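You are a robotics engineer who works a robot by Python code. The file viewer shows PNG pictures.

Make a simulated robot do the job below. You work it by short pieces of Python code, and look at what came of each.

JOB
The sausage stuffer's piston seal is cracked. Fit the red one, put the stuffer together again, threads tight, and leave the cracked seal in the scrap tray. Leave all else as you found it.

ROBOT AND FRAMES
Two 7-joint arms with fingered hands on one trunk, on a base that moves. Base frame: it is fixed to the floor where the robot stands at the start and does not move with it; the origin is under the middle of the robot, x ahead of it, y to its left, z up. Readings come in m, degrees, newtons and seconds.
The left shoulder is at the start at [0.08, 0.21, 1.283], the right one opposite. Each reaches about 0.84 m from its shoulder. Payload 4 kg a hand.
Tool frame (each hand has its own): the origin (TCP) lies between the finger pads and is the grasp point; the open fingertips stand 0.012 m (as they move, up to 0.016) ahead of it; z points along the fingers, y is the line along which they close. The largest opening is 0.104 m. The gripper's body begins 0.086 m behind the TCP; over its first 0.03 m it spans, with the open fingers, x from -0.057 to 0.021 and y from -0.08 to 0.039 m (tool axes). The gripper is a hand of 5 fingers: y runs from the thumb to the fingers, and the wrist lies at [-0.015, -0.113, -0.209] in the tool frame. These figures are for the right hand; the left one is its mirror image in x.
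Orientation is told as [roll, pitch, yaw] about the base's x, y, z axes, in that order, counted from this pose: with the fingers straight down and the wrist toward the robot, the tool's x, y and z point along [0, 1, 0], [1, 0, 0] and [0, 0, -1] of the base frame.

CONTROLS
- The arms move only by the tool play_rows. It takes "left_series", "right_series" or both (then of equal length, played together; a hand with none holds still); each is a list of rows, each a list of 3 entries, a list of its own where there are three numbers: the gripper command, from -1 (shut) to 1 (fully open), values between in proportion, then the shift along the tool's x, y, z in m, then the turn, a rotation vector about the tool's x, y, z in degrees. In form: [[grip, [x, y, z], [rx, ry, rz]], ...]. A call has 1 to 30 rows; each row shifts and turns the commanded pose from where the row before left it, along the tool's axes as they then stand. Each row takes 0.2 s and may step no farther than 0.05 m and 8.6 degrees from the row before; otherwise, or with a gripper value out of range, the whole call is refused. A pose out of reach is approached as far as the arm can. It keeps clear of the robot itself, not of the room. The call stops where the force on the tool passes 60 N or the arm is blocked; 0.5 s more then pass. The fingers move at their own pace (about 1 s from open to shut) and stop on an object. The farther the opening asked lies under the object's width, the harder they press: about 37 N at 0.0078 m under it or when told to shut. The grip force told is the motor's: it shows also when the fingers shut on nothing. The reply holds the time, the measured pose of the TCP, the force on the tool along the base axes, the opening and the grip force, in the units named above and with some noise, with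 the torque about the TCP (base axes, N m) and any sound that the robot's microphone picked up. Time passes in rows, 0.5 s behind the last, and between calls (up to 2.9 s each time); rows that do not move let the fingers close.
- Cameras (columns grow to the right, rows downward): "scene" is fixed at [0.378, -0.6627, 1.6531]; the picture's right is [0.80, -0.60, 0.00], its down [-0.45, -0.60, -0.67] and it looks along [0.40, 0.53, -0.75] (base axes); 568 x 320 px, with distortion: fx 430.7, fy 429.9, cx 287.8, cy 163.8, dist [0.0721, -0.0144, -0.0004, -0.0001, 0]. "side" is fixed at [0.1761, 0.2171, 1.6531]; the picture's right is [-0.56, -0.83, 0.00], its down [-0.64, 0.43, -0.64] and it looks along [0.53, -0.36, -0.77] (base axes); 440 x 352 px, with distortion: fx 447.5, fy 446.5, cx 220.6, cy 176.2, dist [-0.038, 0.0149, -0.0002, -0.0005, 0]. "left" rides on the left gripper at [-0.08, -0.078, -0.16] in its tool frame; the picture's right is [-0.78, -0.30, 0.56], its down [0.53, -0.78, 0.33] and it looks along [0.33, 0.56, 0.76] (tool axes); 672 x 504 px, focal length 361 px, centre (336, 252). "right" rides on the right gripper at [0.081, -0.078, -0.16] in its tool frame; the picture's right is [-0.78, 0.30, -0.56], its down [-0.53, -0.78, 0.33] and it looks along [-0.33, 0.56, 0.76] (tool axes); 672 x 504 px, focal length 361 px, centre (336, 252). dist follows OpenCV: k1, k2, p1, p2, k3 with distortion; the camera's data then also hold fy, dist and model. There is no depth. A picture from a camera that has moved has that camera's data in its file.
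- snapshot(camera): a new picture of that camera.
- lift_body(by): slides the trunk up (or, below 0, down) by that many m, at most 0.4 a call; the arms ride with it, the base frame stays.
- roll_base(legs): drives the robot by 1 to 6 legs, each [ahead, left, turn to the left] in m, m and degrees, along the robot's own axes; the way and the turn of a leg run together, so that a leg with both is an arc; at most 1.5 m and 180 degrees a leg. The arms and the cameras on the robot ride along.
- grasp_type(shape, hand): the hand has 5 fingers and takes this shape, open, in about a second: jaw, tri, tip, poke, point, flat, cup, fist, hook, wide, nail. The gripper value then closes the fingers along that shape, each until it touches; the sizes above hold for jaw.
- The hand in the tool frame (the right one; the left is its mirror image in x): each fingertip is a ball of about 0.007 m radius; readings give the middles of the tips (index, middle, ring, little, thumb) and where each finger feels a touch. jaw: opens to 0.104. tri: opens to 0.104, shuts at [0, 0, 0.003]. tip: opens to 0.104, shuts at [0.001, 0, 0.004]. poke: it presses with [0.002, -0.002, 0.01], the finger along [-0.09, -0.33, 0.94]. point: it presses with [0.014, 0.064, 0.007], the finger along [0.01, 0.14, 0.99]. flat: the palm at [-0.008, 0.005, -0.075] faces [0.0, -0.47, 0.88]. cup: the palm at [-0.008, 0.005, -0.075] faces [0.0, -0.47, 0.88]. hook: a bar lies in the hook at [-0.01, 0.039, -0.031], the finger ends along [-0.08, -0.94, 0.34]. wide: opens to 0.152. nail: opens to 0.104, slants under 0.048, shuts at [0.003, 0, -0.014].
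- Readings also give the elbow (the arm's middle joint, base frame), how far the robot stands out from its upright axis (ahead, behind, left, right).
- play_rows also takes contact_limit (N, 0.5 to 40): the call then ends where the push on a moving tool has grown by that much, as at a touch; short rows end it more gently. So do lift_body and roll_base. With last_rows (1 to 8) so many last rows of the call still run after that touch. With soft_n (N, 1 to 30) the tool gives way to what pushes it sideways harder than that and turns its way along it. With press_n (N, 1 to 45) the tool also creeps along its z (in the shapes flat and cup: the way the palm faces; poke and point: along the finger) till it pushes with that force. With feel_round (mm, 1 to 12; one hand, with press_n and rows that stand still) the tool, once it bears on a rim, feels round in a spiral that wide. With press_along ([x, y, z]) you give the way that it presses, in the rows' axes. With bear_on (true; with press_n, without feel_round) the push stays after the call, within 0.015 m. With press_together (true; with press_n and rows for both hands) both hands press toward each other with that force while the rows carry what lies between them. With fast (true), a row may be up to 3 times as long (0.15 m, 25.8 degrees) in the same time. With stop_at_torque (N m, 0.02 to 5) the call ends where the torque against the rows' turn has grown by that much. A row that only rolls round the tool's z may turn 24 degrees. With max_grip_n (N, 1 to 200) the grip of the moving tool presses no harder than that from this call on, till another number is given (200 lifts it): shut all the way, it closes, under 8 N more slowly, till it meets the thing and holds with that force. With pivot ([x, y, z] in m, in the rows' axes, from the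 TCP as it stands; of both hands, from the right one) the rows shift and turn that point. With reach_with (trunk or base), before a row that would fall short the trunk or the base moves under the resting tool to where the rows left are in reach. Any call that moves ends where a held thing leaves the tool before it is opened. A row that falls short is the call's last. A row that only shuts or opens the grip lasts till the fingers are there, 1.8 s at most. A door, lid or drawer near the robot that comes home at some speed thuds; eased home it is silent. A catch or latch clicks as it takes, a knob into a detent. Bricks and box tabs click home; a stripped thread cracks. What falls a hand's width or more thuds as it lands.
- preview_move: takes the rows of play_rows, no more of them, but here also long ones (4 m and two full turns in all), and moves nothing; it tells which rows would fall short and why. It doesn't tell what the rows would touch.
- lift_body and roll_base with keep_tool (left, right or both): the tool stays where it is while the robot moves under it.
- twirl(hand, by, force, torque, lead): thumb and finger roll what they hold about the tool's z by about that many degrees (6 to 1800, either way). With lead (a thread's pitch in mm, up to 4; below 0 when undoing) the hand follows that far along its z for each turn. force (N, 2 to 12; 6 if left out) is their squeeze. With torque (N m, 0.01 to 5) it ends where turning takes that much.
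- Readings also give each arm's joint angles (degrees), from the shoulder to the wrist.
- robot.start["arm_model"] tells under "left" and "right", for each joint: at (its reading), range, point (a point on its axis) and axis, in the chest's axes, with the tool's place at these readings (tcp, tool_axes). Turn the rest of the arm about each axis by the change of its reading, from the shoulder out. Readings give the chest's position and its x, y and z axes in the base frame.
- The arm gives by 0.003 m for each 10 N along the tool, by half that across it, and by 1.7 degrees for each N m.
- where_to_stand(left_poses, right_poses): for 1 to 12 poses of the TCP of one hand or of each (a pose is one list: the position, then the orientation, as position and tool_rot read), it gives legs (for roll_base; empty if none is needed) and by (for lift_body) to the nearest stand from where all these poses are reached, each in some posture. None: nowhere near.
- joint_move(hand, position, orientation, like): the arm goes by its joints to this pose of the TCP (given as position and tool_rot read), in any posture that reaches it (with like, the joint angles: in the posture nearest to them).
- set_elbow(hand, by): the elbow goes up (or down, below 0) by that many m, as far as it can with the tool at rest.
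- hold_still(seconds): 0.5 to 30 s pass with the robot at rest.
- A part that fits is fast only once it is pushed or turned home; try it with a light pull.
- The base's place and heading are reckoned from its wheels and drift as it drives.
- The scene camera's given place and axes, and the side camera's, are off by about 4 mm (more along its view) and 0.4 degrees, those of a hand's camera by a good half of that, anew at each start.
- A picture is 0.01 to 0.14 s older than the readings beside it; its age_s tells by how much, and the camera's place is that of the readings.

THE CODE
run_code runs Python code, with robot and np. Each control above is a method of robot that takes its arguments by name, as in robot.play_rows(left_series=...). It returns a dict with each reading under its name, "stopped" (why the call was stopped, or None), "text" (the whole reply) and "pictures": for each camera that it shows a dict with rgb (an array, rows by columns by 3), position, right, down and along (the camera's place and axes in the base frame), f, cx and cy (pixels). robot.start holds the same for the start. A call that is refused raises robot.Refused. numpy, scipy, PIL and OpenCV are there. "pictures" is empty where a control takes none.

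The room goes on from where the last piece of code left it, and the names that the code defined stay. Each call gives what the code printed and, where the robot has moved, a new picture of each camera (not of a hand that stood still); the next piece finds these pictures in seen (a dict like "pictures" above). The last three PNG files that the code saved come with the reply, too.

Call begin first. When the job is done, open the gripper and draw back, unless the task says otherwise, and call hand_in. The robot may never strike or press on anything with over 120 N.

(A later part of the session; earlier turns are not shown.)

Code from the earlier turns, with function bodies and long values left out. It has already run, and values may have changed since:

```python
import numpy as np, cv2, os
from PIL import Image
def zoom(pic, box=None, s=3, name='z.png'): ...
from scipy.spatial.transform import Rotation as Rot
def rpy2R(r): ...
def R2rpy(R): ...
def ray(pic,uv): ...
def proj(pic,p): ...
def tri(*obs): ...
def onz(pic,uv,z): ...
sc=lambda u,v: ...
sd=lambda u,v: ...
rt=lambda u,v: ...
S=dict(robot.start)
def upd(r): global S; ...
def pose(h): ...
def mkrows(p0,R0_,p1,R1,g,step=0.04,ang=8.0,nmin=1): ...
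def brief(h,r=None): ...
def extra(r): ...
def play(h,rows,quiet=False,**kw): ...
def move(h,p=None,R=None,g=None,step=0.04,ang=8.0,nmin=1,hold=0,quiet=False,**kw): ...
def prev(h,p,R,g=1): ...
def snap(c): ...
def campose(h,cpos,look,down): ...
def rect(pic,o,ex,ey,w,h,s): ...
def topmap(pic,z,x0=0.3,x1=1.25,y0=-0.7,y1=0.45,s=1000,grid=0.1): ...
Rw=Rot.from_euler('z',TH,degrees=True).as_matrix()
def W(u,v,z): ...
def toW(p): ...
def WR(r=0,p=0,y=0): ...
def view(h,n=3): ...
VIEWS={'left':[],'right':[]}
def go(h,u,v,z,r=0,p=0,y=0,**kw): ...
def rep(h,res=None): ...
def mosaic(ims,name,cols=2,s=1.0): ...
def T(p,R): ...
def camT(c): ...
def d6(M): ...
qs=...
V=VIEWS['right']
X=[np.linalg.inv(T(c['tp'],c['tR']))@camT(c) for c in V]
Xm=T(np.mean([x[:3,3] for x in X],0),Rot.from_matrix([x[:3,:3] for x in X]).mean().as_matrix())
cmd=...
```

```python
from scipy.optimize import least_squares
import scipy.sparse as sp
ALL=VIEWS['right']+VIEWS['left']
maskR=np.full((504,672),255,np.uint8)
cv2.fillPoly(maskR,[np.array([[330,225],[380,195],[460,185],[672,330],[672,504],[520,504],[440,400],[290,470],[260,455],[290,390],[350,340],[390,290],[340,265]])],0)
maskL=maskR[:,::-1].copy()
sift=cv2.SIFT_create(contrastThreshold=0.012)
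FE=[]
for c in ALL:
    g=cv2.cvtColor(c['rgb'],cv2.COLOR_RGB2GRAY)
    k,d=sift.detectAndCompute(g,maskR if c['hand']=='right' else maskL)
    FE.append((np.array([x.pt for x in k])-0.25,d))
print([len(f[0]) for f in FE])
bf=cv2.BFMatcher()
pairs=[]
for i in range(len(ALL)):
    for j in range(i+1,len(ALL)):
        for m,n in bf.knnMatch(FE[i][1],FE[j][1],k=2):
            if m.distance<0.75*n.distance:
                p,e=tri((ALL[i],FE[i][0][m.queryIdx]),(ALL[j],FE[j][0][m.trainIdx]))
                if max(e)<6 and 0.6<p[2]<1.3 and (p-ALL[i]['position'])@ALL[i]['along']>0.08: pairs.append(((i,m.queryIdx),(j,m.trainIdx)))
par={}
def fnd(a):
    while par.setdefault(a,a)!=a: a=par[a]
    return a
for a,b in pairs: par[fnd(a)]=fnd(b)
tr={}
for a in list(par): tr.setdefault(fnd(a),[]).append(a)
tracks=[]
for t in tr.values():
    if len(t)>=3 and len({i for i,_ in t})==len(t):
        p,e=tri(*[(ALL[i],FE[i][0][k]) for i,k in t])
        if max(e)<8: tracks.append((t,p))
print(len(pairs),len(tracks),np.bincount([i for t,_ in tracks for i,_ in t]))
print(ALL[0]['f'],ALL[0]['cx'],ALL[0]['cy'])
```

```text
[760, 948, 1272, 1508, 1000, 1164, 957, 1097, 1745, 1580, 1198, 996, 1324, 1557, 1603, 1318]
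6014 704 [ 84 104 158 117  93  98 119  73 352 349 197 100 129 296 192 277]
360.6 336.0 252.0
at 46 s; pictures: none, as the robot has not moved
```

```python
oi=np.array([i for t,_ in tracks for i,_ in t]);op=np.array([n for n,(t,_) in enumerate(tracks) for _ in t]);ouv=np.array([FE[i][0][k] for t,_ in tracks for i,k in t])
X0={}
for h in ('right','left'):
    X=[np.linalg.inv(T(c['tp'],c['tR']))@camT(c) for c in VIEWS[h]]
    X0[h]=T([0.0805 if h=='right' else -0.0805,-0.078,-0.16],Rot.from_matrix([x[:3,:3] for x in X]).mean().as_matrix())
    print(h,np.mean([x[:3,3] for x in X],0))
def toolT(c):
    A=camT(c)@np.linalg.inv(X0[c['hand']])
    return T((A[:3,3]+c['tp'])/2,A[:3,:3])
def E(x): return T(np.array(x[:3])/1000,Rot.from_rotvec(x[3:],degrees=True).as_matrix())
TT=[toolT(c) for c in ALL];nv=len(ALL);hi=[0 if c['hand']=='right' else 1 for c in ALL]
def cams(x): return np.array([TT[i]@E(x[12+6*i:18+6*i])@X0[ALL[i]['hand']]@E(x[6*hi[i]:6*hi[i]+6]) for i in range(nv)])
def repro(Cm,pts):
    q=np.einsum('nji,nj->ni',Cm[oi,:3,:3],pts[op]-Cm[oi,:3,3])
    return 360.6*q[:,:2]/q[:,2:]+[335.5,251.5]-ouv
nc=12+6*nv
sig=np.r_[[2.5]*3,[.25]*3,[2.5]*3,[.25]*3,np.tile([.5,.5,.5,.15,.15,.15],nv)]
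x=np.zeros(nc);pts=np.array([p for _,p in tracks]);npt=len(pts)
for it in range(15):
    r0=repro(cams(x),pts);e=np.linalg.norm(r0,axis=1);w=1/0.4/np.sqrt(1+(e/0.6)**2)
    Jc=np.zeros((len(oi)*2,nc))
    for k in range(nc):
        d=x.copy();d[k]+=1e-3;Jc[:,k]=((repro(cams(d),pts)-r0)*w[:,None]).ravel()/1e-3
    Jp=sp.lil_matrix((len(oi)*2,npt*3));Cm=cams(x)
    for k in range(3):
        d=pts.copy();d[:,k]+=1e-6;Jp[np.arange(len(oi)*2),np.repeat(op,2)*3+k]=((repro(Cm,d)-r0)*w[:,None]).ravel()/1e-3
    J=sp.hstack([sp.csr_matrix(Jc),Jp.tocsr()]).tocsr()
    H=(J.T@J).toarray();g=J.T@(r0*w[:,None]).ravel()
    H[np.arange(nc),np.arange(nc)]+=1/sig**2;g[:nc]+=x/sig**2;H[np.arange(nc,len(H)),np.arange(nc,len(H))]+=1e-6
    dx=-np.linalg.solve(H,g);x=x+dx[:nc];pts=pts+dx[nc:].reshape(-1,3)/1000
print('median px',np.median(e));print(x[:12].reshape(2,6));print(np.sqrt(np.diag(np.linalg.inv(H))[:12]));print(x[12:].reshape(-1,6).round(2))
XC={'right':X0['right']@E(x[:6]),'left':X0['left']@E(x[6:12])};print(XC)
def mkpic(M,rgb): return dict(position=M[:3,3],right=M[:3,0],down=M[:3,1],along=M[:3,2],f=360.6,cx=335.5,cy=251.5,rgb=rgb)
BA=[mkpic(M,c['rgb']) for M,c in zip(cams(x),ALL)];MAP=pts.copy()
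tz=pts[(abs(pts[:,2]-0.725)<0.012)];print(len(tz),np.percentile(tz[:,2],[10,25,50,75,90]))
```

```text
right [ 0.0809 -0.0774 -0.1601]
left [-0.0809 -0.0784 -0.1603]
median px 0.19306168959727374
[[-0.3423 -2.0064 -2.3022  0.0216 -0.1081 -0.1734]
 [ 0.9428  1.5598 -2.648  -0.0349  0.1266  0.0644]]
[0.5881 0.5741 0.6891 0.0924 0.0849 0.0916 0.5908 0.5679 0.692  0.0939 0.0844 0.0914]
[[-0.35  0.04  0.22 -0.03 -0.14 -0.1 ]
 [-0.16  0.01 -0.29  0.11 -0.11 -0.03]
 [ 0.5  -0.14  0.37  0.02 -0.04 -0.01]
 [-0.18  0.35  0.01  0.01  0.11 -0.06]
 [ 0.25  0.12 -0.41 -0.05  0.05  0.16]
 [-0.78 -0.52 -0.35 -0.01 -0.03  0.01]
 [ 0.22 -0.33  0.2   0.05  0.09 -0.04]
 [ 0.58  0.48  0.15 -0.04  0.05  0.02]
 [ 0.37  0.15 -0.41  0.08  0.01  0.  ]
 [-0.12 -0.04 -0.32 -0.05 -0.    0.06]
 [ 0.29 -0.24  0.39  0.04  0.03 -0.01]
 [ 0.54 -0.03  0.32 -0.01  0.02 -0.05]
 [-0.58  0.26  0.27  0.09 -0.06  0.01]
 [-0.44 -0.24  0.26  0.05  0.06 -0.01]
 [ 0.38  0.06  0.18 -0.09 -0.07  0.01]
 [-0.47 -0.05 -0.73 -0.09  0.    0.02]]
{'right': array([[-0.7752, -0.5374, -0.3321,  0.0826],
       [ 0.2998, -0.7757,  0.5554, -0.0778],
       [-0.556 ,  0.331 ,  0.7624, -0.1622],
       [ 0.    ,  0.    ,  0.    ,  1.    ]]), 'left': array([[-0.776 ,  0.5356,  0.3332, -0.0813],
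       [-0.2983, -0.7771,  0.5542, -0.081 ],
       [ 0.5557,  0.3307,  0.7628, -0.161 ],
       [ 0.    ,  0.    ,  0.    ,  1.    ]])}
100 [0.7173 0.7192 0.7211 0.7264 0.7338]
at 46 s; pictures: none, as the robot has not moved
```

```python
def crop(pic,pw,half=0.03,out=450,draw=(),base=False,grid=False,rot=True):
    """virtual camera aimed at pw with image-up = world up; returns virtual pic"""
    p=np.array(pw,float) if base else W(*pw)
    a=p-pic['position'];d=np.linalg.norm(a);a=a/d
    dn=np.array([0,0,-1.]) if rot else np.array(pic['down'])
    dn=dn-a*(dn@a);dn/=np.linalg.norm(dn);rg=np.cross(dn,a)
    f=out/2*d/half
    v=dict(position=np.array(pic['position']),right=rg,down=dn,along=a,f=f,cx=out/2,cy=out/2)
    xs,ys=np.meshgrid(np.arange(out),np.arange(out))
    dirs=((xs-out/2)/f).reshape(-1,1)*rg+((ys-out/2)/f).reshape(-1,1)*dn+a
    uv=proj(pic,v['position']+dirs).astype(np.float32)
    im=cv2.remap(pic['rgb'],uv[:,0].reshape(xs.shape),uv[:,1].reshape(xs.shape),cv2.INTER_CUBIC)
    v['rgb']=im
    for dd in draw: poly(v,dd)
    return v
def circ(u,v,z,r,n=72): return np.array([W(u+r*np.cos(t),v+r*np.sin(t),z) for t in np.linspace(0,2*np.pi,n+1)])
def poly(v,pts,col=(0,255,0)):
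    uv=np.atleast_2d(proj(v,pts))
    if len(uv)==1: cv2.drawMarker(v['rgb'],tuple(int(round(a)) for a in uv[0]),col,cv2.MARKER_CROSS,12,1)
    else:
        for a in uv if len(uv)>20 else []: cv2.circle(v['rgb'],(int(a[0]*16),int(a[1]*16)),14,col,-1,cv2.LINE_AA,4)
        if len(uv)<=20: cv2.polylines(v['rgb'],[(uv*16).astype(np.int32)],False,col,1,cv2.LINE_AA,4)
def vis(pw):
    o=[]
    for i,c in enumerate(BA):
        uv=proj(c,W(*pw));m=maskR if hi[i]==0 else maskL
        if 15<uv[0]<657 and 15<uv[1]<489 and m[int(uv[1]),int(uv[0])]: o.append((i,round(float(np.linalg.norm(W(*pw)-c['position'])),2)))
    return o
print(vis((0,-0.095,0.935)),vis((0,0.095,0.935)),vis((0,0,0.88)))
CR=[crop(BA[i],(0,-0.095,0.93),out=400) for i in (0,2,3,5)]+[crop(BA[i],(0,0.095,0.93),out=400) for i in (9,12,14,5)]
mosaic(CR,'a.png',4)
```

```text
[(0, 0.26), (1, 0.31), (2, 0.34), (3, 0.34), (4, 0.34), (5, 0.31), (6, 0.33), (7, 0.38), (11, 0.4), (14, 0.29)] [(2, 0.39), (5, 0.29), (8, 0.4), (9, 0.27), (10, 0.31), (11, 0.34), (12, 0.34), (13, 0.34), (14, 0.31), (15, 0.33)] [(0, 0.32), (1, 0.37), (2, 0.37), (3, 0.34), (4, 0.34), (5, 0.32), (6, 0.35), (8, 0.46), (9, 0.33), (10, 0.37), (11, 0.38), (12, 0.34), (13, 0.34), (14, 0.32), (15, 0.35)]
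at 46 s; pictures: a.png
```

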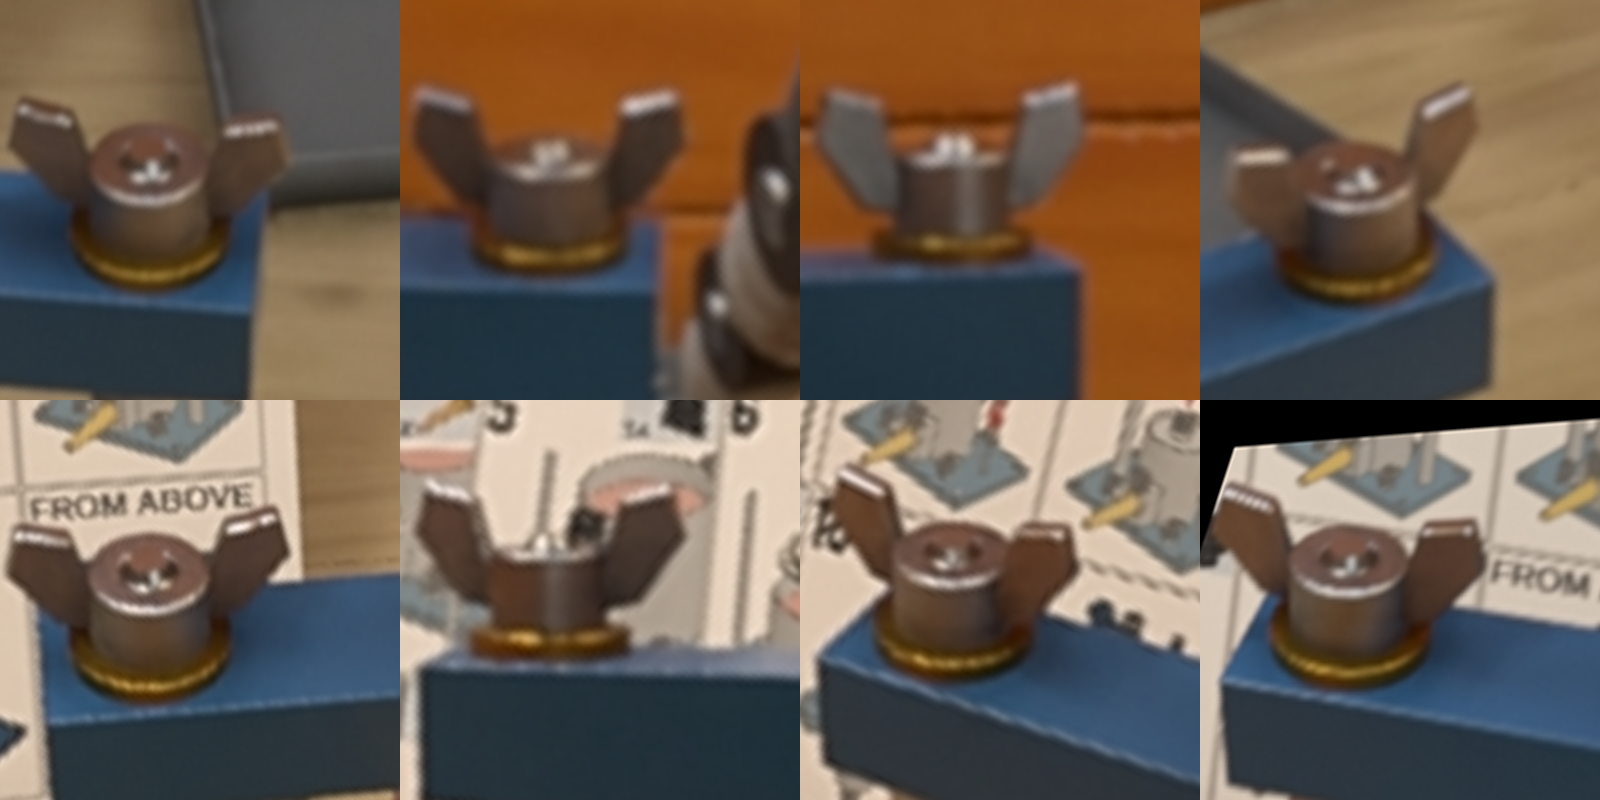

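```python
def mt(CR,cols,out,*uvs):
    obs=[]
    for u,v in uvs:
        k=int(v//out)*cols+int(u//out);obs.append((CR[k],(u%out,v%out)))
    p,e=tri(*obs);return toW(p),e
print('R top',mt(CR,4,400,(149,162),(549,160),(953,156),(1361,178)))
print('L top',mt(CR,4,400,(149,574),(545,552),(949,555),(1348,558)))
print('R washer top',mt(CR,4,400,(151,234),(549,235),(952,236),(1358,255)))
print('L washer top',mt(CR,4,400,(151,644),(550,633),(953,628),(1351,635)))
print('R wing out',mt(CR,4,400,(277,120),(676,92),(1076,86),(1470,88)))
print('R wing in',mt(CR,4,400,(21,101),(420,88),(829,91),(1233,152)))
print('L wing out',mt(CR,4,400,(14,528),(427,485),(842,470),(1223,487)))
print('L wing in',mt(CR,4,400,(277,511),(672,489),(1066,529),(1476,524)))
print('bridge FR top',mt(CR,4,400,(253,314),(657,290),(1081,268),(1494,281)))
print('bridge FL top',mt(CR,4,400,(48,722),(420,671),(820,657),(1223,683)))
print('bridge BR top',mt(CR,4,400,(270,176),(660,218)))
CR=[crop(BA[i],(0,0,0.88),half=0.065,out=600) for i in (0,3,5,9,12,14)]
mosaic(CR,'a.png',3)
```

```text
R top (array([-0.0008, -0.0876,  0.9369]), [3.5, 2.7, 0.1, 2.4])
L top (array([-0.0017,  0.1027,  0.9371]), [1.1, 2.2, 3.2, 2.2])
R washer top (array([-0.0022, -0.0873,  0.9247]), [4.0, 2.8, 2.8, 5.5])
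L washer top (array([-0.0029,  0.102 ,  0.9246]), [4.7, 3.8, 3.3, 2.8])
R wing out (array([-0.001 , -0.1062,  0.9472]), [1.5, 1.7, 1.8, 1.9])
R wing in (array([ 0.0001, -0.0687,  0.9468]), [1.7, 3.1, 3.9, 2.8])
L wing out (array([-0.0014,  0.1215,  0.9467]), [4.5, 2.1, 5.3, 1.4])
L wing in (array([-0.0009,  0.0837,  0.9467]), [1.9, 1.6, 1.7, 2.1])
bridge FR top (array([-0.0137, -0.1039,  0.921 ]), [3.6, 1.4, 2.3, 3.6])
bridge FL top (array([-0.0139,  0.1188,  0.9202]), [2.5, 1.6, 1.3, 2.6])
bridge BR top (array([ 0.0168, -0.104 ,  0.9211]), [2.4, 2.4])
at 46 s; pictures: a.png
```

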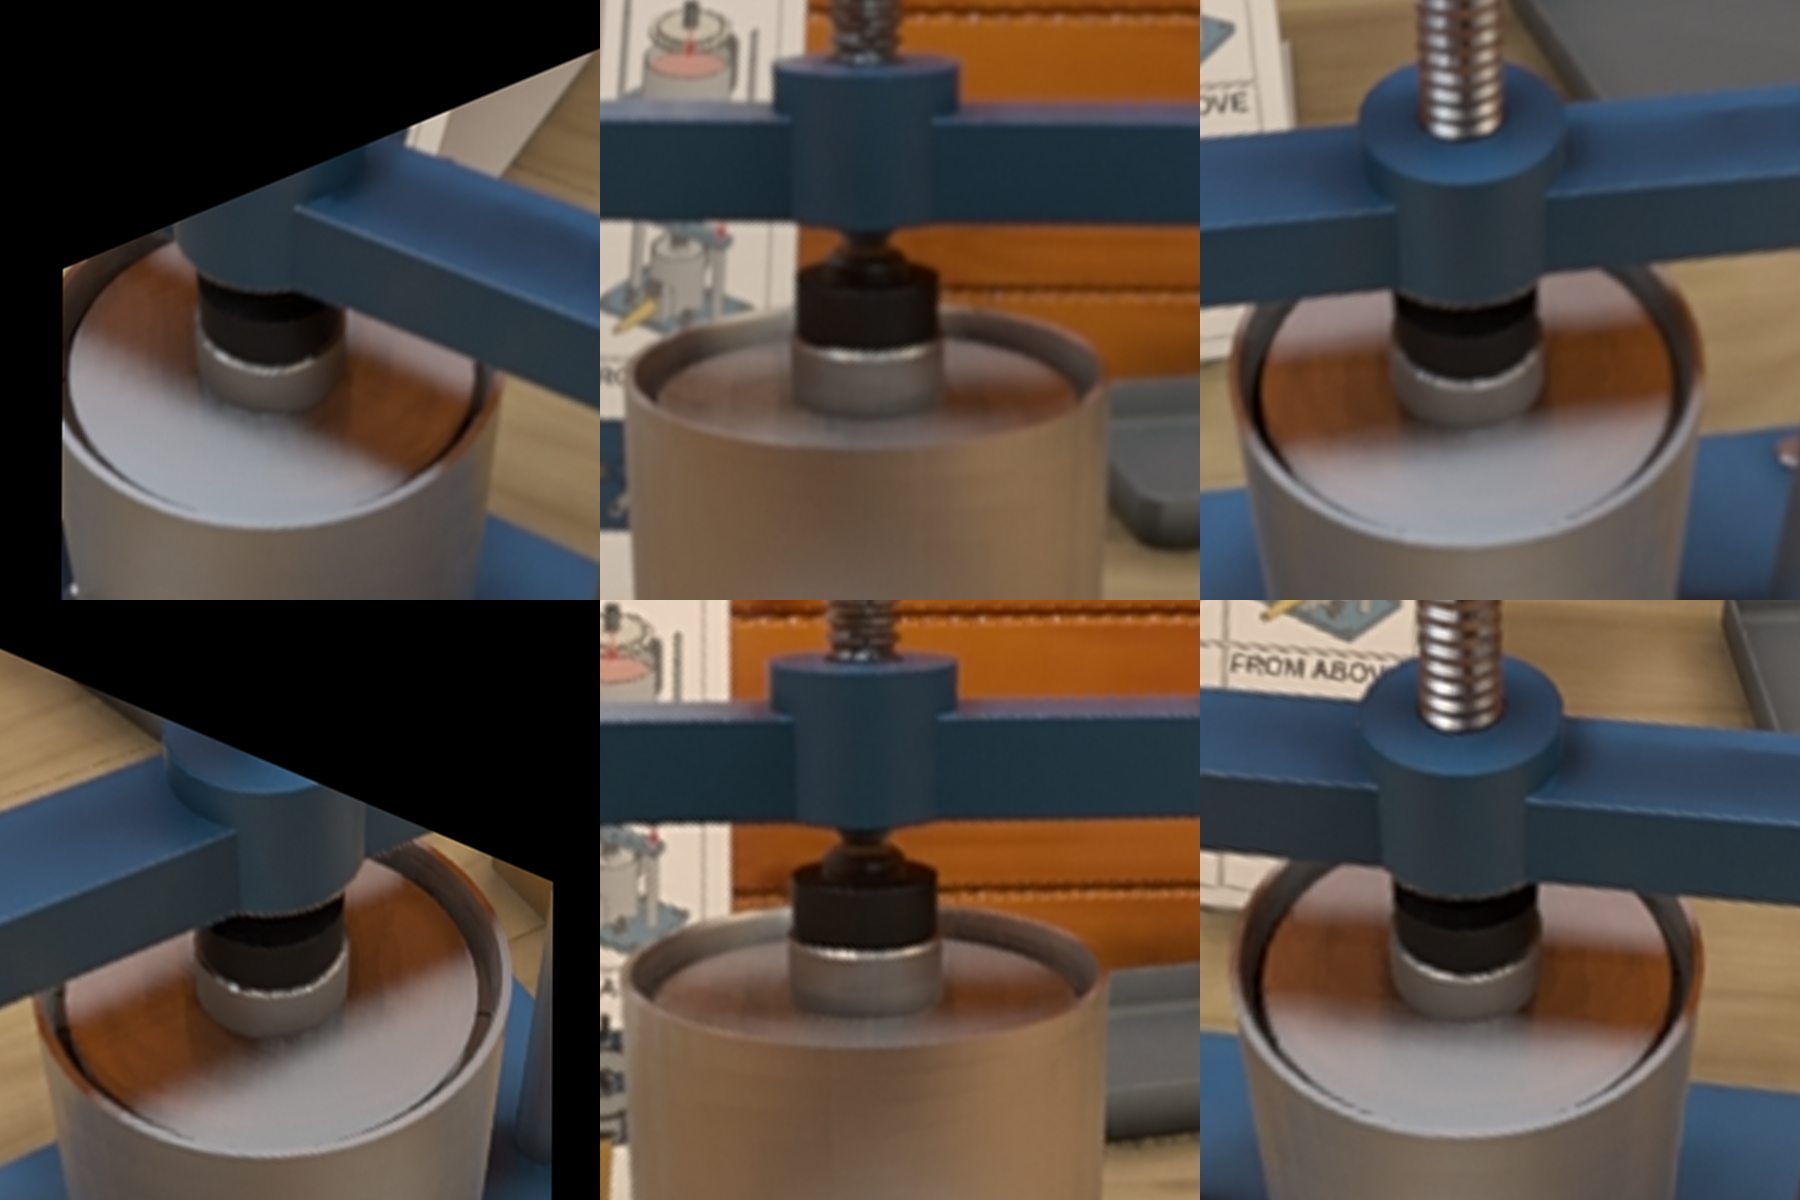

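```python
C0=W(0.0,0.0075,0)
def fitcirc(obs,x0,fix=None):
    """obs: list of (pic,uv); x0=(u,v,z,r)"""
    x0=np.array(x0,float);free=[i for i in range(4) if not (fix and i in fix)]
    def f(y):
        x=x0.copy();x[free]=y;o=[]
        for pic,uv in obs:
            c=proj(pic,circ(*x,n=720));o.append(np.min(np.linalg.norm(c-np.array(uv),axis=1)))
        return o
    r=least_squares(f,x0[free],diff_step=None,x_scale=1e-3,jac=lambda y:np.array([(np.array(f(y+1e-4*e))-f(y-1e-4*e))/2e-4 for e in np.eye(len(y))]).T)
    x=x0.copy();x[free]=r.x;return x.round(4),np.round(r.fun,1)
def mo(CR,cols,out,*uvs): return [(CR[int(v//out)*cols+int(u//out)],(u%out,v%out)) for u,v in uvs]
print('rim outer',fitcirc(mo(CR,3,600,(270,527),(64,420),(504,385),(865,446),(623,385),(1106,378),(1465,548),(1231,400),(1705,395),(270,1158),(32,990),(512,980),(865,1046),(622,985),(1108,978),(1465,1143),(1230,995),(1704,990)),(0,0,0.86,0.052)))
print('hub top',fitcirc(mo(CR,3,600,(270,378),(197,340),(865,360),(792,345),(942,343),(1467,390),(1392,350),(1543,345),(270,998),(196,955),(865,957),(790,942),(943,942),(1466,985),(1392,945),(1541,945)),(0,0,0.87,0.016)))
print('hub bot',fitcirc(mo(CR,3,600,(270,411),(865,417),(1467,428),(270,1037),(865,1016),(1466,1020)),(0,0,0.86,0.016),fix=(0,1,3)))
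print('boss top',fitcirc(mo(CR,3,600,(865,82),(773,70),(960,70),(1463,185),(1360,125),(1565,120),(1462,775),(1362,715),(1563,718),(865,678),(768,662),(958,665),(270,795)),(0,0,0.93,0.02)))
print('bridge bottom',mt(CR,3,600,(797,223),(1399,291),(797,823),(1385,875)),mt(CR,3,600,(932,224),(1541,282),(934,820),(1526,886),(295,290)))
print('nut top',fitcirc(mo(CR,3,600,(865,288),(797,273),(940,272),(865,888),(793,872),(938,872),(1466,337),(1466,928)),(0,0,0.885,0.015),fix=(0,1)))
CR2=[crop(BA[i],(0,0,1.0),half=0.1,out=700) for i in (2,11)]
mosaic(CR2,'a.png',2)
```

```text
rim outer (array([-0.0004, -0.0002,  0.8657,  0.0529]), array([ 1.3, 10.9,  0.9,  2.2,  0.6,  3.7,  3.3,  0.5,  1.4,  2.7,  0.2,  0.7,  2.8,  0.7,  2.7,  7.4,  2.3,  2. ]))
hub top (array([-0.0014, -0.0003,  0.8723,  0.0172]), array([3.9, 0.4, 1.4, 0.4, 0.4, 1. , 0.3, 2. , 1.7, 1.2, 2.5, 0.8, 0.9, 1.4, 0.3, 0.4]))
hub bot (array([0.    , 0.    , 0.8583, 0.016 ]), array([2.7, 1.9, 2.6, 2.1, 4. , 1.6]))
boss top (array([-0.0001, -0.0002,  0.9303,  0.0198]), array([3.6, 0.5, 1.7, 0.6, 0.7, 0.3, 0.4, 2. , 1.3, 0.7, 5. , 0.3, 0.3]))
bridge bottom (array([-0.0157,  0.0138,  0.9002]), [5.5, 5.3, 2.9, 4.1]) (array([-0.0153, -0.0145,  0.9   ]), [2.1, 5.1, 5.7, 2.8, 4.4])
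nut top (array([0.    , 0.    , 0.8868, 0.0159]), array([0.2, 3.4, 1.6, 0.5, 1.6, 0.7, 2.8, 1.6]))
at 46 s; pictures: a.png
```

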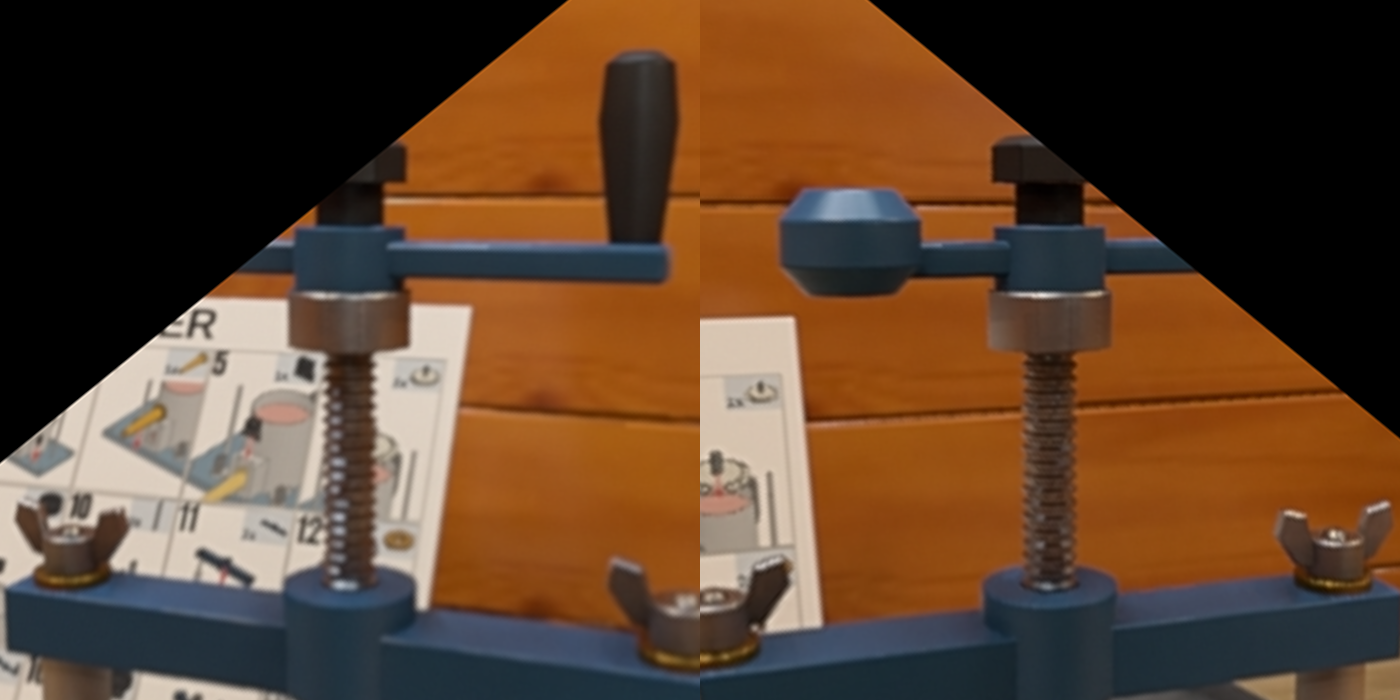

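```python
def view(h,n=2):
    a=[snap(h) for i in range(n)]
    c=dict(a[-1]);c['hand']=h;c['tp'],c['tR']=pose(h)
    TT_=toolT(c)
    o=mkpic(TT_@XC[h],np.mean([x['rgb'] for x in a],0).round().astype(np.uint8));o['tool']=TT_;o['hand']=h
    return o
go('left',-0.07,0.40,0.87,0,0,0)
h1=view('left')
go('left',-0.10,0.42,0.82,0,-25,0)
h2=view('left')
r=upd(robot.grasp_type(shape='tip',hand='right'));print(S['right_fingertips'],S['right_finger_gap'])
for g in (-0.2,-0.45,-0.68):
    play('right',[[g,[0,0,0],[0,0,0]]]*2,quiet=True);print(g,S['right_fingertips'],S['right_finger_gap'])
print(toW([0.612,0.163,0.73]))
CR=[crop(c,toW([0.612,0.163,0.73]),half=0.08,out=700) for c in (h1,h2)]
mosaic(CR,'a.png',2)
```

```text
left t 48.6 W [-0.0704  0.3975  0.871 ] rpy [-0.   0.3 -0. ] F [ 0.6 -0.7  0.3] M [-0.03 -0.01  0.01] gap 0.1037 gf 0.0 stop None
   >> left joints allow a turn about the tool's z of: [150.0, -190.0]
left t 50.0 W [-0.0998  0.4202  0.8182] rpy [ -0.3 -25.2  -0.1] F [ 0.4  0.2 -0.2] M [-0.01  0.03  0.02] gap 0.1037 gf 0.1 stop None
   >> left joints allow a turn about the tool's z of: [260.0, -20.0]
[[-0.0009, 0.0586, 0.0023], [-0.0093, -0.0042, -0.0425], [-0.0247, -0.0076, -0.0525], [-0.0361, -0.009, -0.056], [0.0, -0.059, 0.0025]] 0.099
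-0.2 [[-0.0001, 0.0278, 0.0037], [-0.0094, -0.004, -0.0469], [-0.0248, -0.0071, -0.0555], [-0.0356, -0.0083, -0.0619], [-0.0007, -0.0279, 0.0024]] 0.039
-0.45 [[-0.0006, 0.021, 0.0036], [-0.0094, -0.004, -0.0469], [-0.0249, -0.007, -0.0547], [-0.0373, -0.0077, -0.0608], [0.0003, -0.0219, 0.0026]] 0.0271
-0.68 [[0.0005, 0.0155, 0.0038], [-0.0094, -0.004, -0.0469], [-0.0249, -0.007, -0.0547], [-0.0362, -0.0084, -0.0622], [0.0001, -0.0157, 0.003]] 0.0159
[-0.0281  0.3941  0.73  ]
at 55 s; pictures: scene, right, left, side, a.png
```

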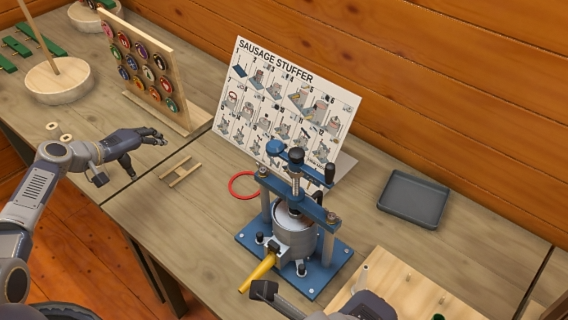

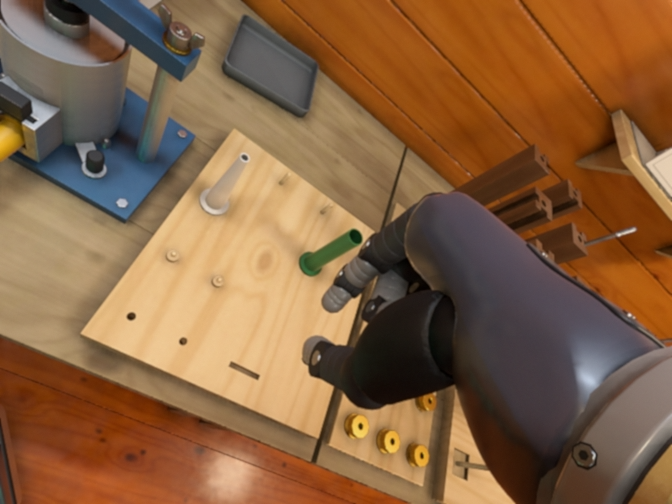

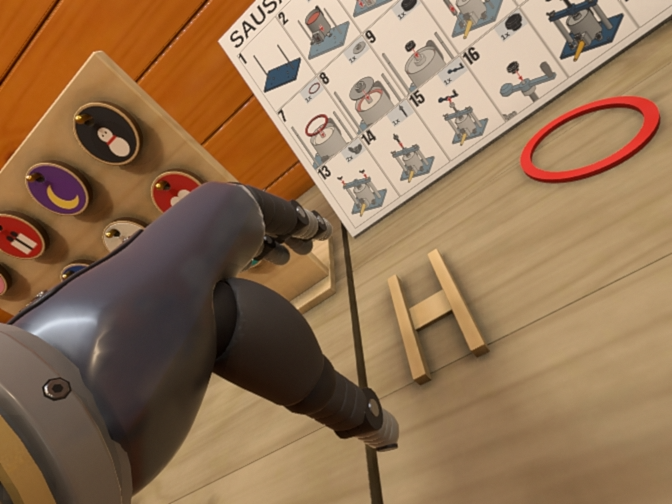

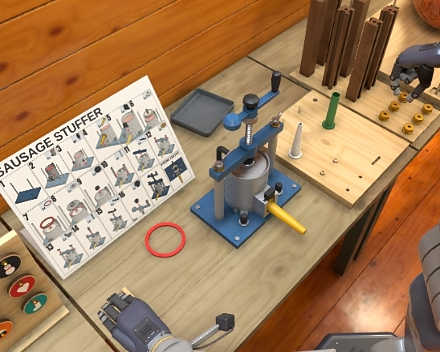

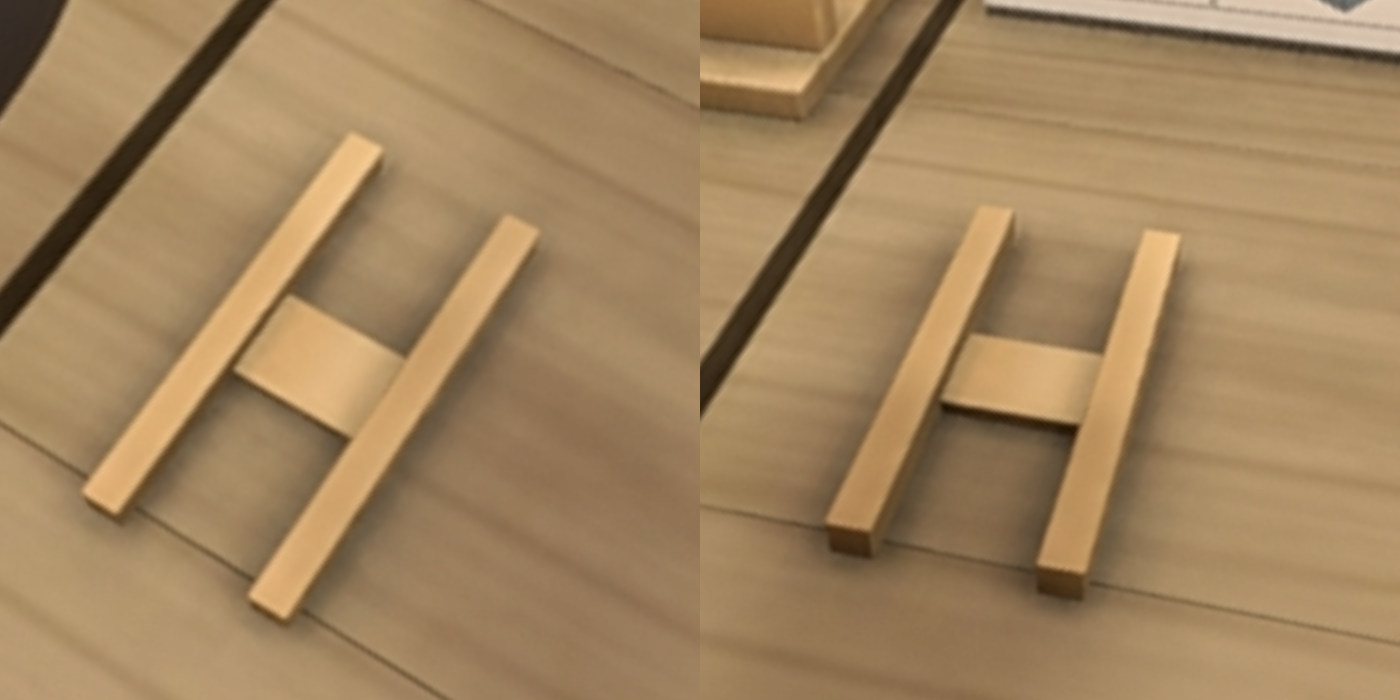

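```python
for n,a in dict(LF=((84,491),(827,528)),LF2=((116,510),(871,531)),RF=((250,597),(1037,568)),RF2=((285,617),(1086,574)),LB=((351,133),(978,208)),RB=((540,230),(1180,235)),LFb=((120,520),(872,555)),X1=((235,371),(944,402)),X2=((293,296),(975,335))).items(): print(n,mt(CR,2,700,*a))
def redpts(pic,box=None):
    im=pic['rgb'].astype(int);m=((im[...,0]>1.9*im[...,1])&(im[...,0]>110)&(im[...,1]<1.45*im[...,2])).astype(np.uint8)
    return m
print(toW([0.728,0.009,0.724]))
CR=[crop(c,toW([0.728,0.009,0.724]),half=0.06,out=600) for c in (h2,BA[9],BA[10],BA[8],BA[2],BA[15])]
mosaic(CR,'a.png',3)
```

```text
LF (array([-0.0874,  0.4257,  0.7266]), [1.2, 1.3])
LF2 (array([-0.0876,  0.4162,  0.7288]), [2.1, 2.2])
RF (array([-0.088 ,  0.3814,  0.728 ]), [0.5, 0.6])
RF2 (array([-0.0878,  0.372 ,  0.7292]), [1.5, 1.6])
LB (array([0.0232, 0.4266, 0.728 ]), [0.5, 0.4])
RB (array([0.0236, 0.3731, 0.7289]), [0.2, 0.2])
LFb (array([-0.0874,  0.4167,  0.7208]), [1.7, 1.8])
X1 (array([-0.0446,  0.4149,  0.7241]), [1.3, 1.3])
X2 (array([-0.021 ,  0.4145,  0.7241]), [0.6, 0.6])
[0.0533 0.2194 0.724 ]
at 55 s; pictures: a.png
```

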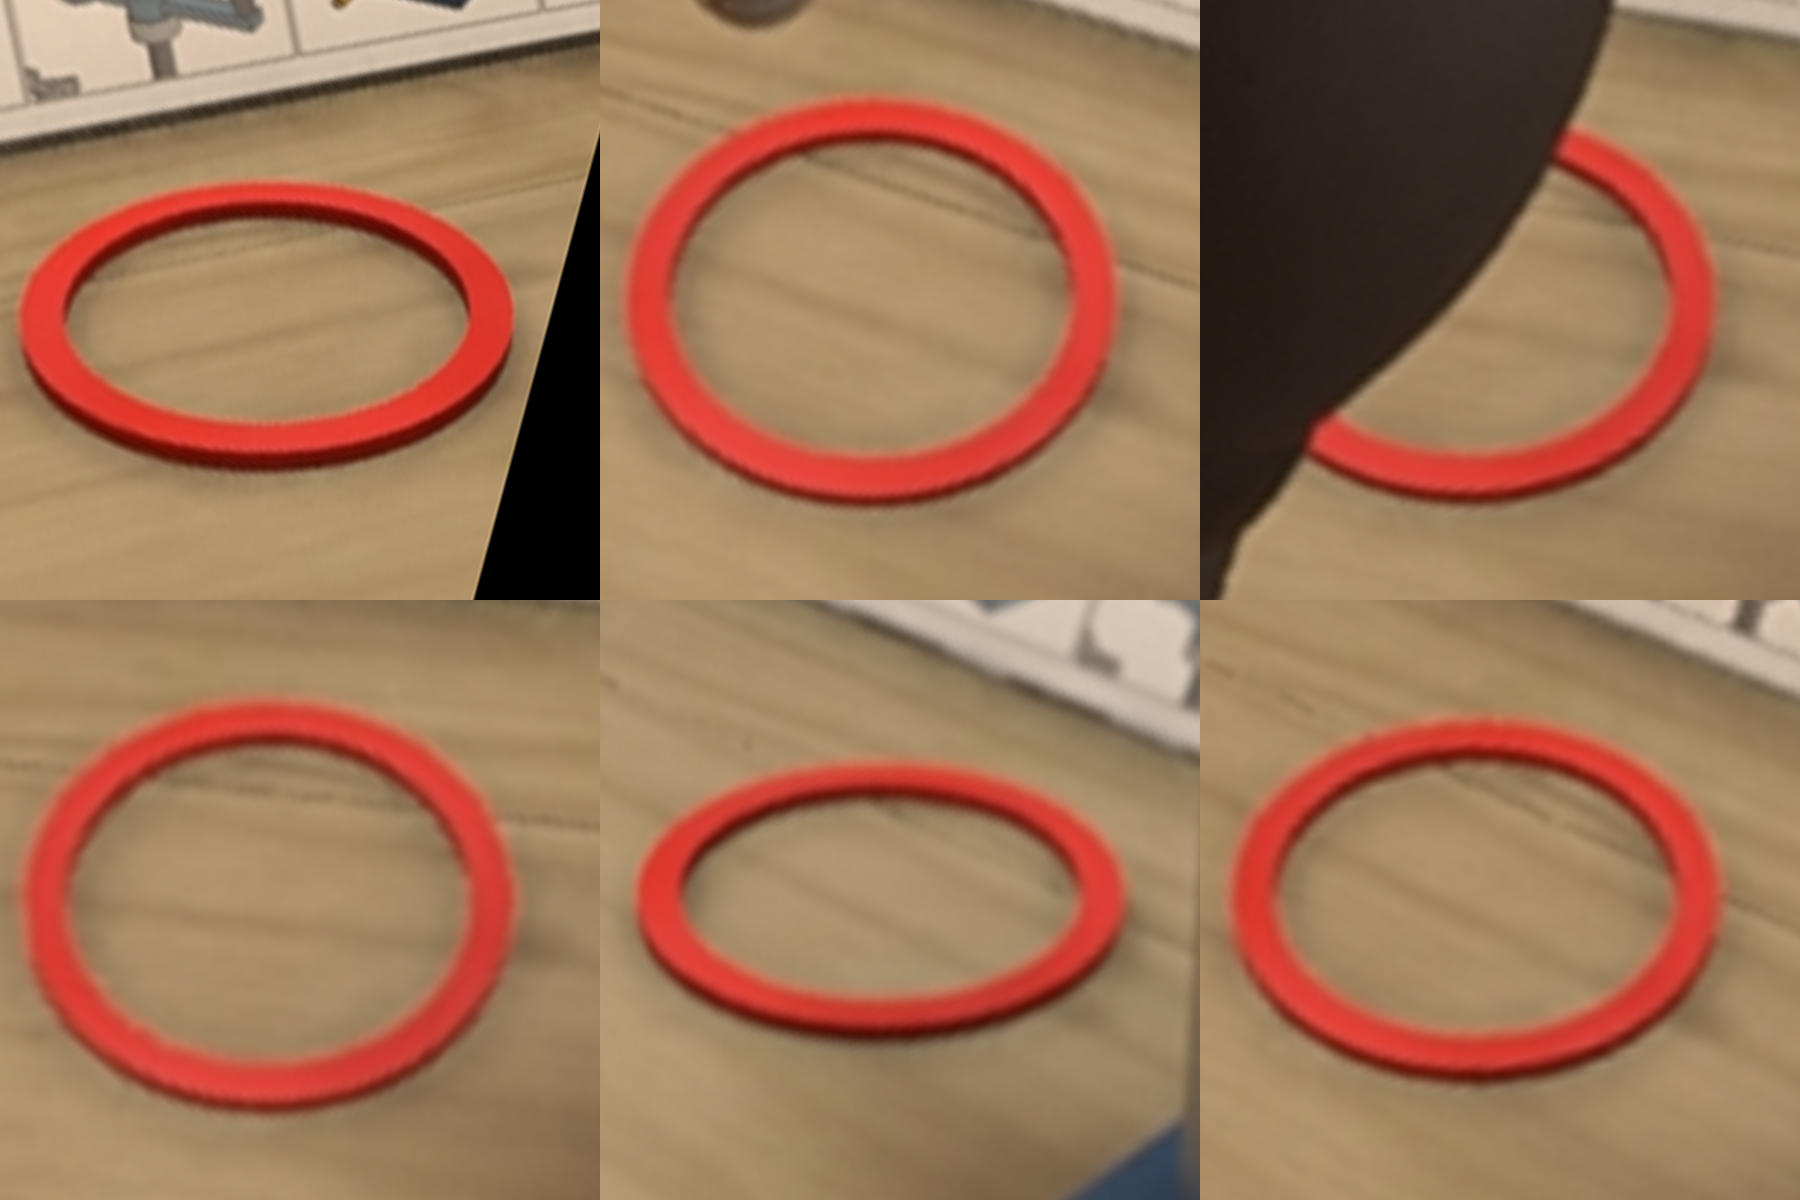

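```python
print('outer top',fitcirc(mo(CR,3,600,(268,182),(20,315),(514,315),(268,453),(870,97),(626,300),(1117,290),(870,496),(1470,492),(1717,295),(270,699),(23,903),(517,903),(882,761),(637,898),(1127,898),(882,1024),(1478,719),(1230,895),(1722,895),(1478,1068)),(0.05,0.225,0.724,0.049)))
print('inner top',fitcirc(mo(CR,3,600,(268,203),(66,315),(469,315),(268,421),(870,131),(670,297),(1072,290),(870,457),(1470,455),(1672,295),(270,733),(68,903),(472,903),(882,783),(682,897),(1082,897),(882,998),(1478,748),(1275,893),(1677,893),(1478,1032)),(0.05,0.225,0.724,0.04)))
print('outer bot',fitcirc(mo(CR,3,600,(268,470),(882,1040),(1478,1081),(870,506)),(0.0505,0.226,0.72,0.049),fix=(0,1,3)))
CR=[crop(c,(0,-0.078,1.05),half=0.04,out=400) for c in (BA[1],BA[2],BA[6],BA[3])]
print(vis((0,-0.078,1.07)),vis((0,0,1.06)))
mosaic(CR,'a.png',4)
```

```text
outer top (array([0.0546, 0.2259, 0.7243, 0.0493]), array([0.8, 1.6, 1.8, 1.1, 0.1, 1.2, 1.7, 1. , 1.4, 1.1, 0.7, 0.8, 1.9, 1.5, 1.6, 1.4, 1. , 1. , 1.4, 0.5, 0.9]))
inner top (array([0.0543, 0.2258, 0.7244, 0.0403]), array([1.5, 0.7, 2.2, 2.1, 0.6, 2. , 1.7, 1.4, 2.1, 0.7, 0.9, 0.5, 1.7, 1. , 2.1, 2.1, 0.9, 0.7, 0.9, 0.5, 1.5]))
outer bot (array([0.0505, 0.226 , 0.7236, 0.049 ]), array([1.7, 4.2, 2.1, 6.6]))
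[(2, 0.32), (6, 0.27)] []
at 55 s; pictures: a.png
```

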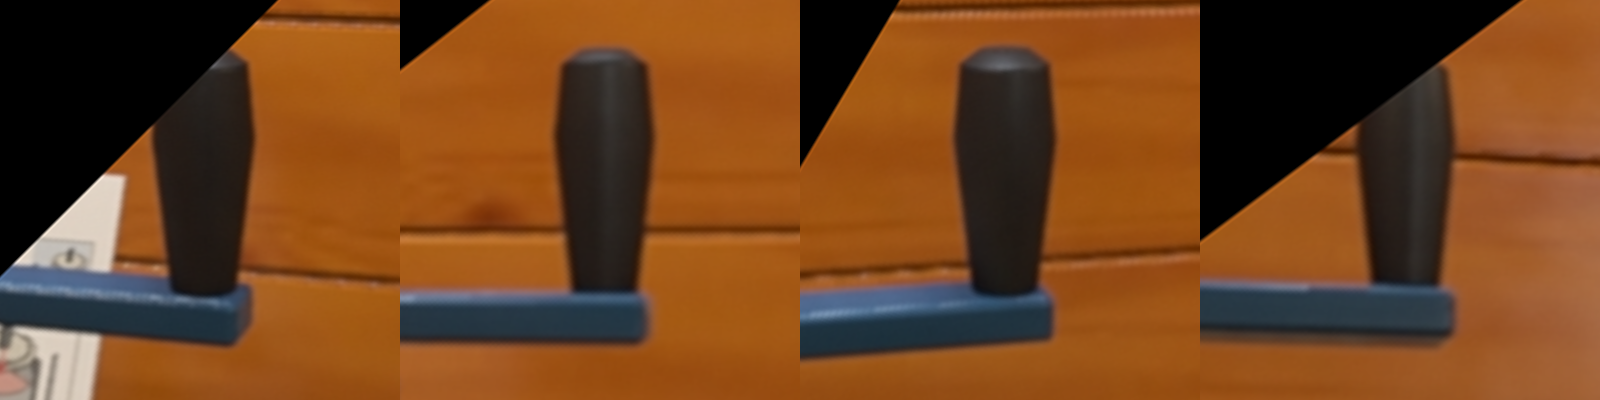

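```python
print(mt(CR,4,400,(205,137),(605,135),(1005,137),(1406,140)))
def prevw(h,seq,g=0):
    p0,Ra=pose(h);rows=[];idx=[]
    for q in seq:
        p=W(*q[:3]);R=WR(*q[3:]);rows+=mkrows(p0,Ra,p,R,g,0.5,60);idx.append(len(rows));p0,Ra=p,R
    r=robot.preview_move(**{h+'_series':rows});print(idx,r['text'].split('\n')[0:-1] if 0 else r['text'])
prevw('right',[(0,-0.095,1.0,0,0,0)]+[(0,-0.095,0.937,0,0,y) for y in range(0,181,20)])
prevw('right',[(0,-0.095,1.0,0,0,0)]+[(0,-0.095,0.937,0,0,y) for y in range(0,-181,-20)])
prevw('left',[(-0.05,0.3,1.0,0,0,0),(0,0.095,1.0,0,0,0)]+[(0,0.095,0.937,0,0,y) for y in range(0,-181,-20)])
print(toW(S['chest position']))
```

```text
(array([ 0.0001, -0.0791,  1.0628]), [0.5, 1.1, 0.2, 1.5])
[1, 2, 3, 4, 5, 6, 7, 8, 9, 10, 11] right hand would fall short: row 10, 11 (row 10: joint 4 at its end (1 is at the shoulder); short by 0.002 m and 20.0 degrees; no clear posture reaches the last pose from here; it does with the base 0.1 m ahead and 0.0 to the left; it does with the tool turned by [6.0, -29.0, 0.0] degrees about the base axes; with reach_with the robot looks for a place from which the rows are in reach)
right fingertips at the last pose, as now bent (base frame): [[0.726, -0.313, 0.931], [0.742, -0.299, 0.982], [0.742, -0.283, 0.99], [0.74, -0.272, 0.997], [0.756, -0.305, 0.932]]
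[1, 2, 3, 4, 5, 6, 7, 8, 9, 10, 11] right hand would fall short: row 9, 10, 11 (row 9: joint 4 at its end (1 is at the shoulder); short by 0.002 m and 3.0 degrees; no clear posture reaches the last pose from here; it does with the base 0.1 m ahead and 0.0 to the left; it does with the tool turned by [6.0, -29.0, 0.0] degrees about the base axes; with reach_with the robot looks for a place from which the rows are in reach)
right fingertips at the last pose, as now bent (base frame): [[0.726, -0.313, 0.931], [0.742, -0.299, 0.982], [0.742, -0.283, 0.99], [0.74, -0.272, 0.997], [0.756, -0.305, 0.932]]
[1, 2, 3, 4, 5, 6, 7, 8, 9, 10, 11, 12] left hand would fall short: row 10, 11, 12 (row 10: joint 4 at its end (1 is at the shoulder); short by 0.001 m and 5.0 degrees; no clear posture reaches the last pose from here; it does with the base 0.1 m ahead and 0.0 to the left; it does with the tool turned by [6.0, -29.0, 0.0] degrees about the base axes; with reach_with the robot looks for a place from which the rows are in reach)
left fingertips at the last pose, as now bent (base frame): [[0.644, -0.13, 0.934], [0.646, -0.146, 0.932], [0.649, -0.163, 0.936], [0.655, -0.177, 0.955], [0.759, -0.111, 0.935]]
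[-0.5695  0.0324  1.2843]
at 55 s; pictures: scene, side
```

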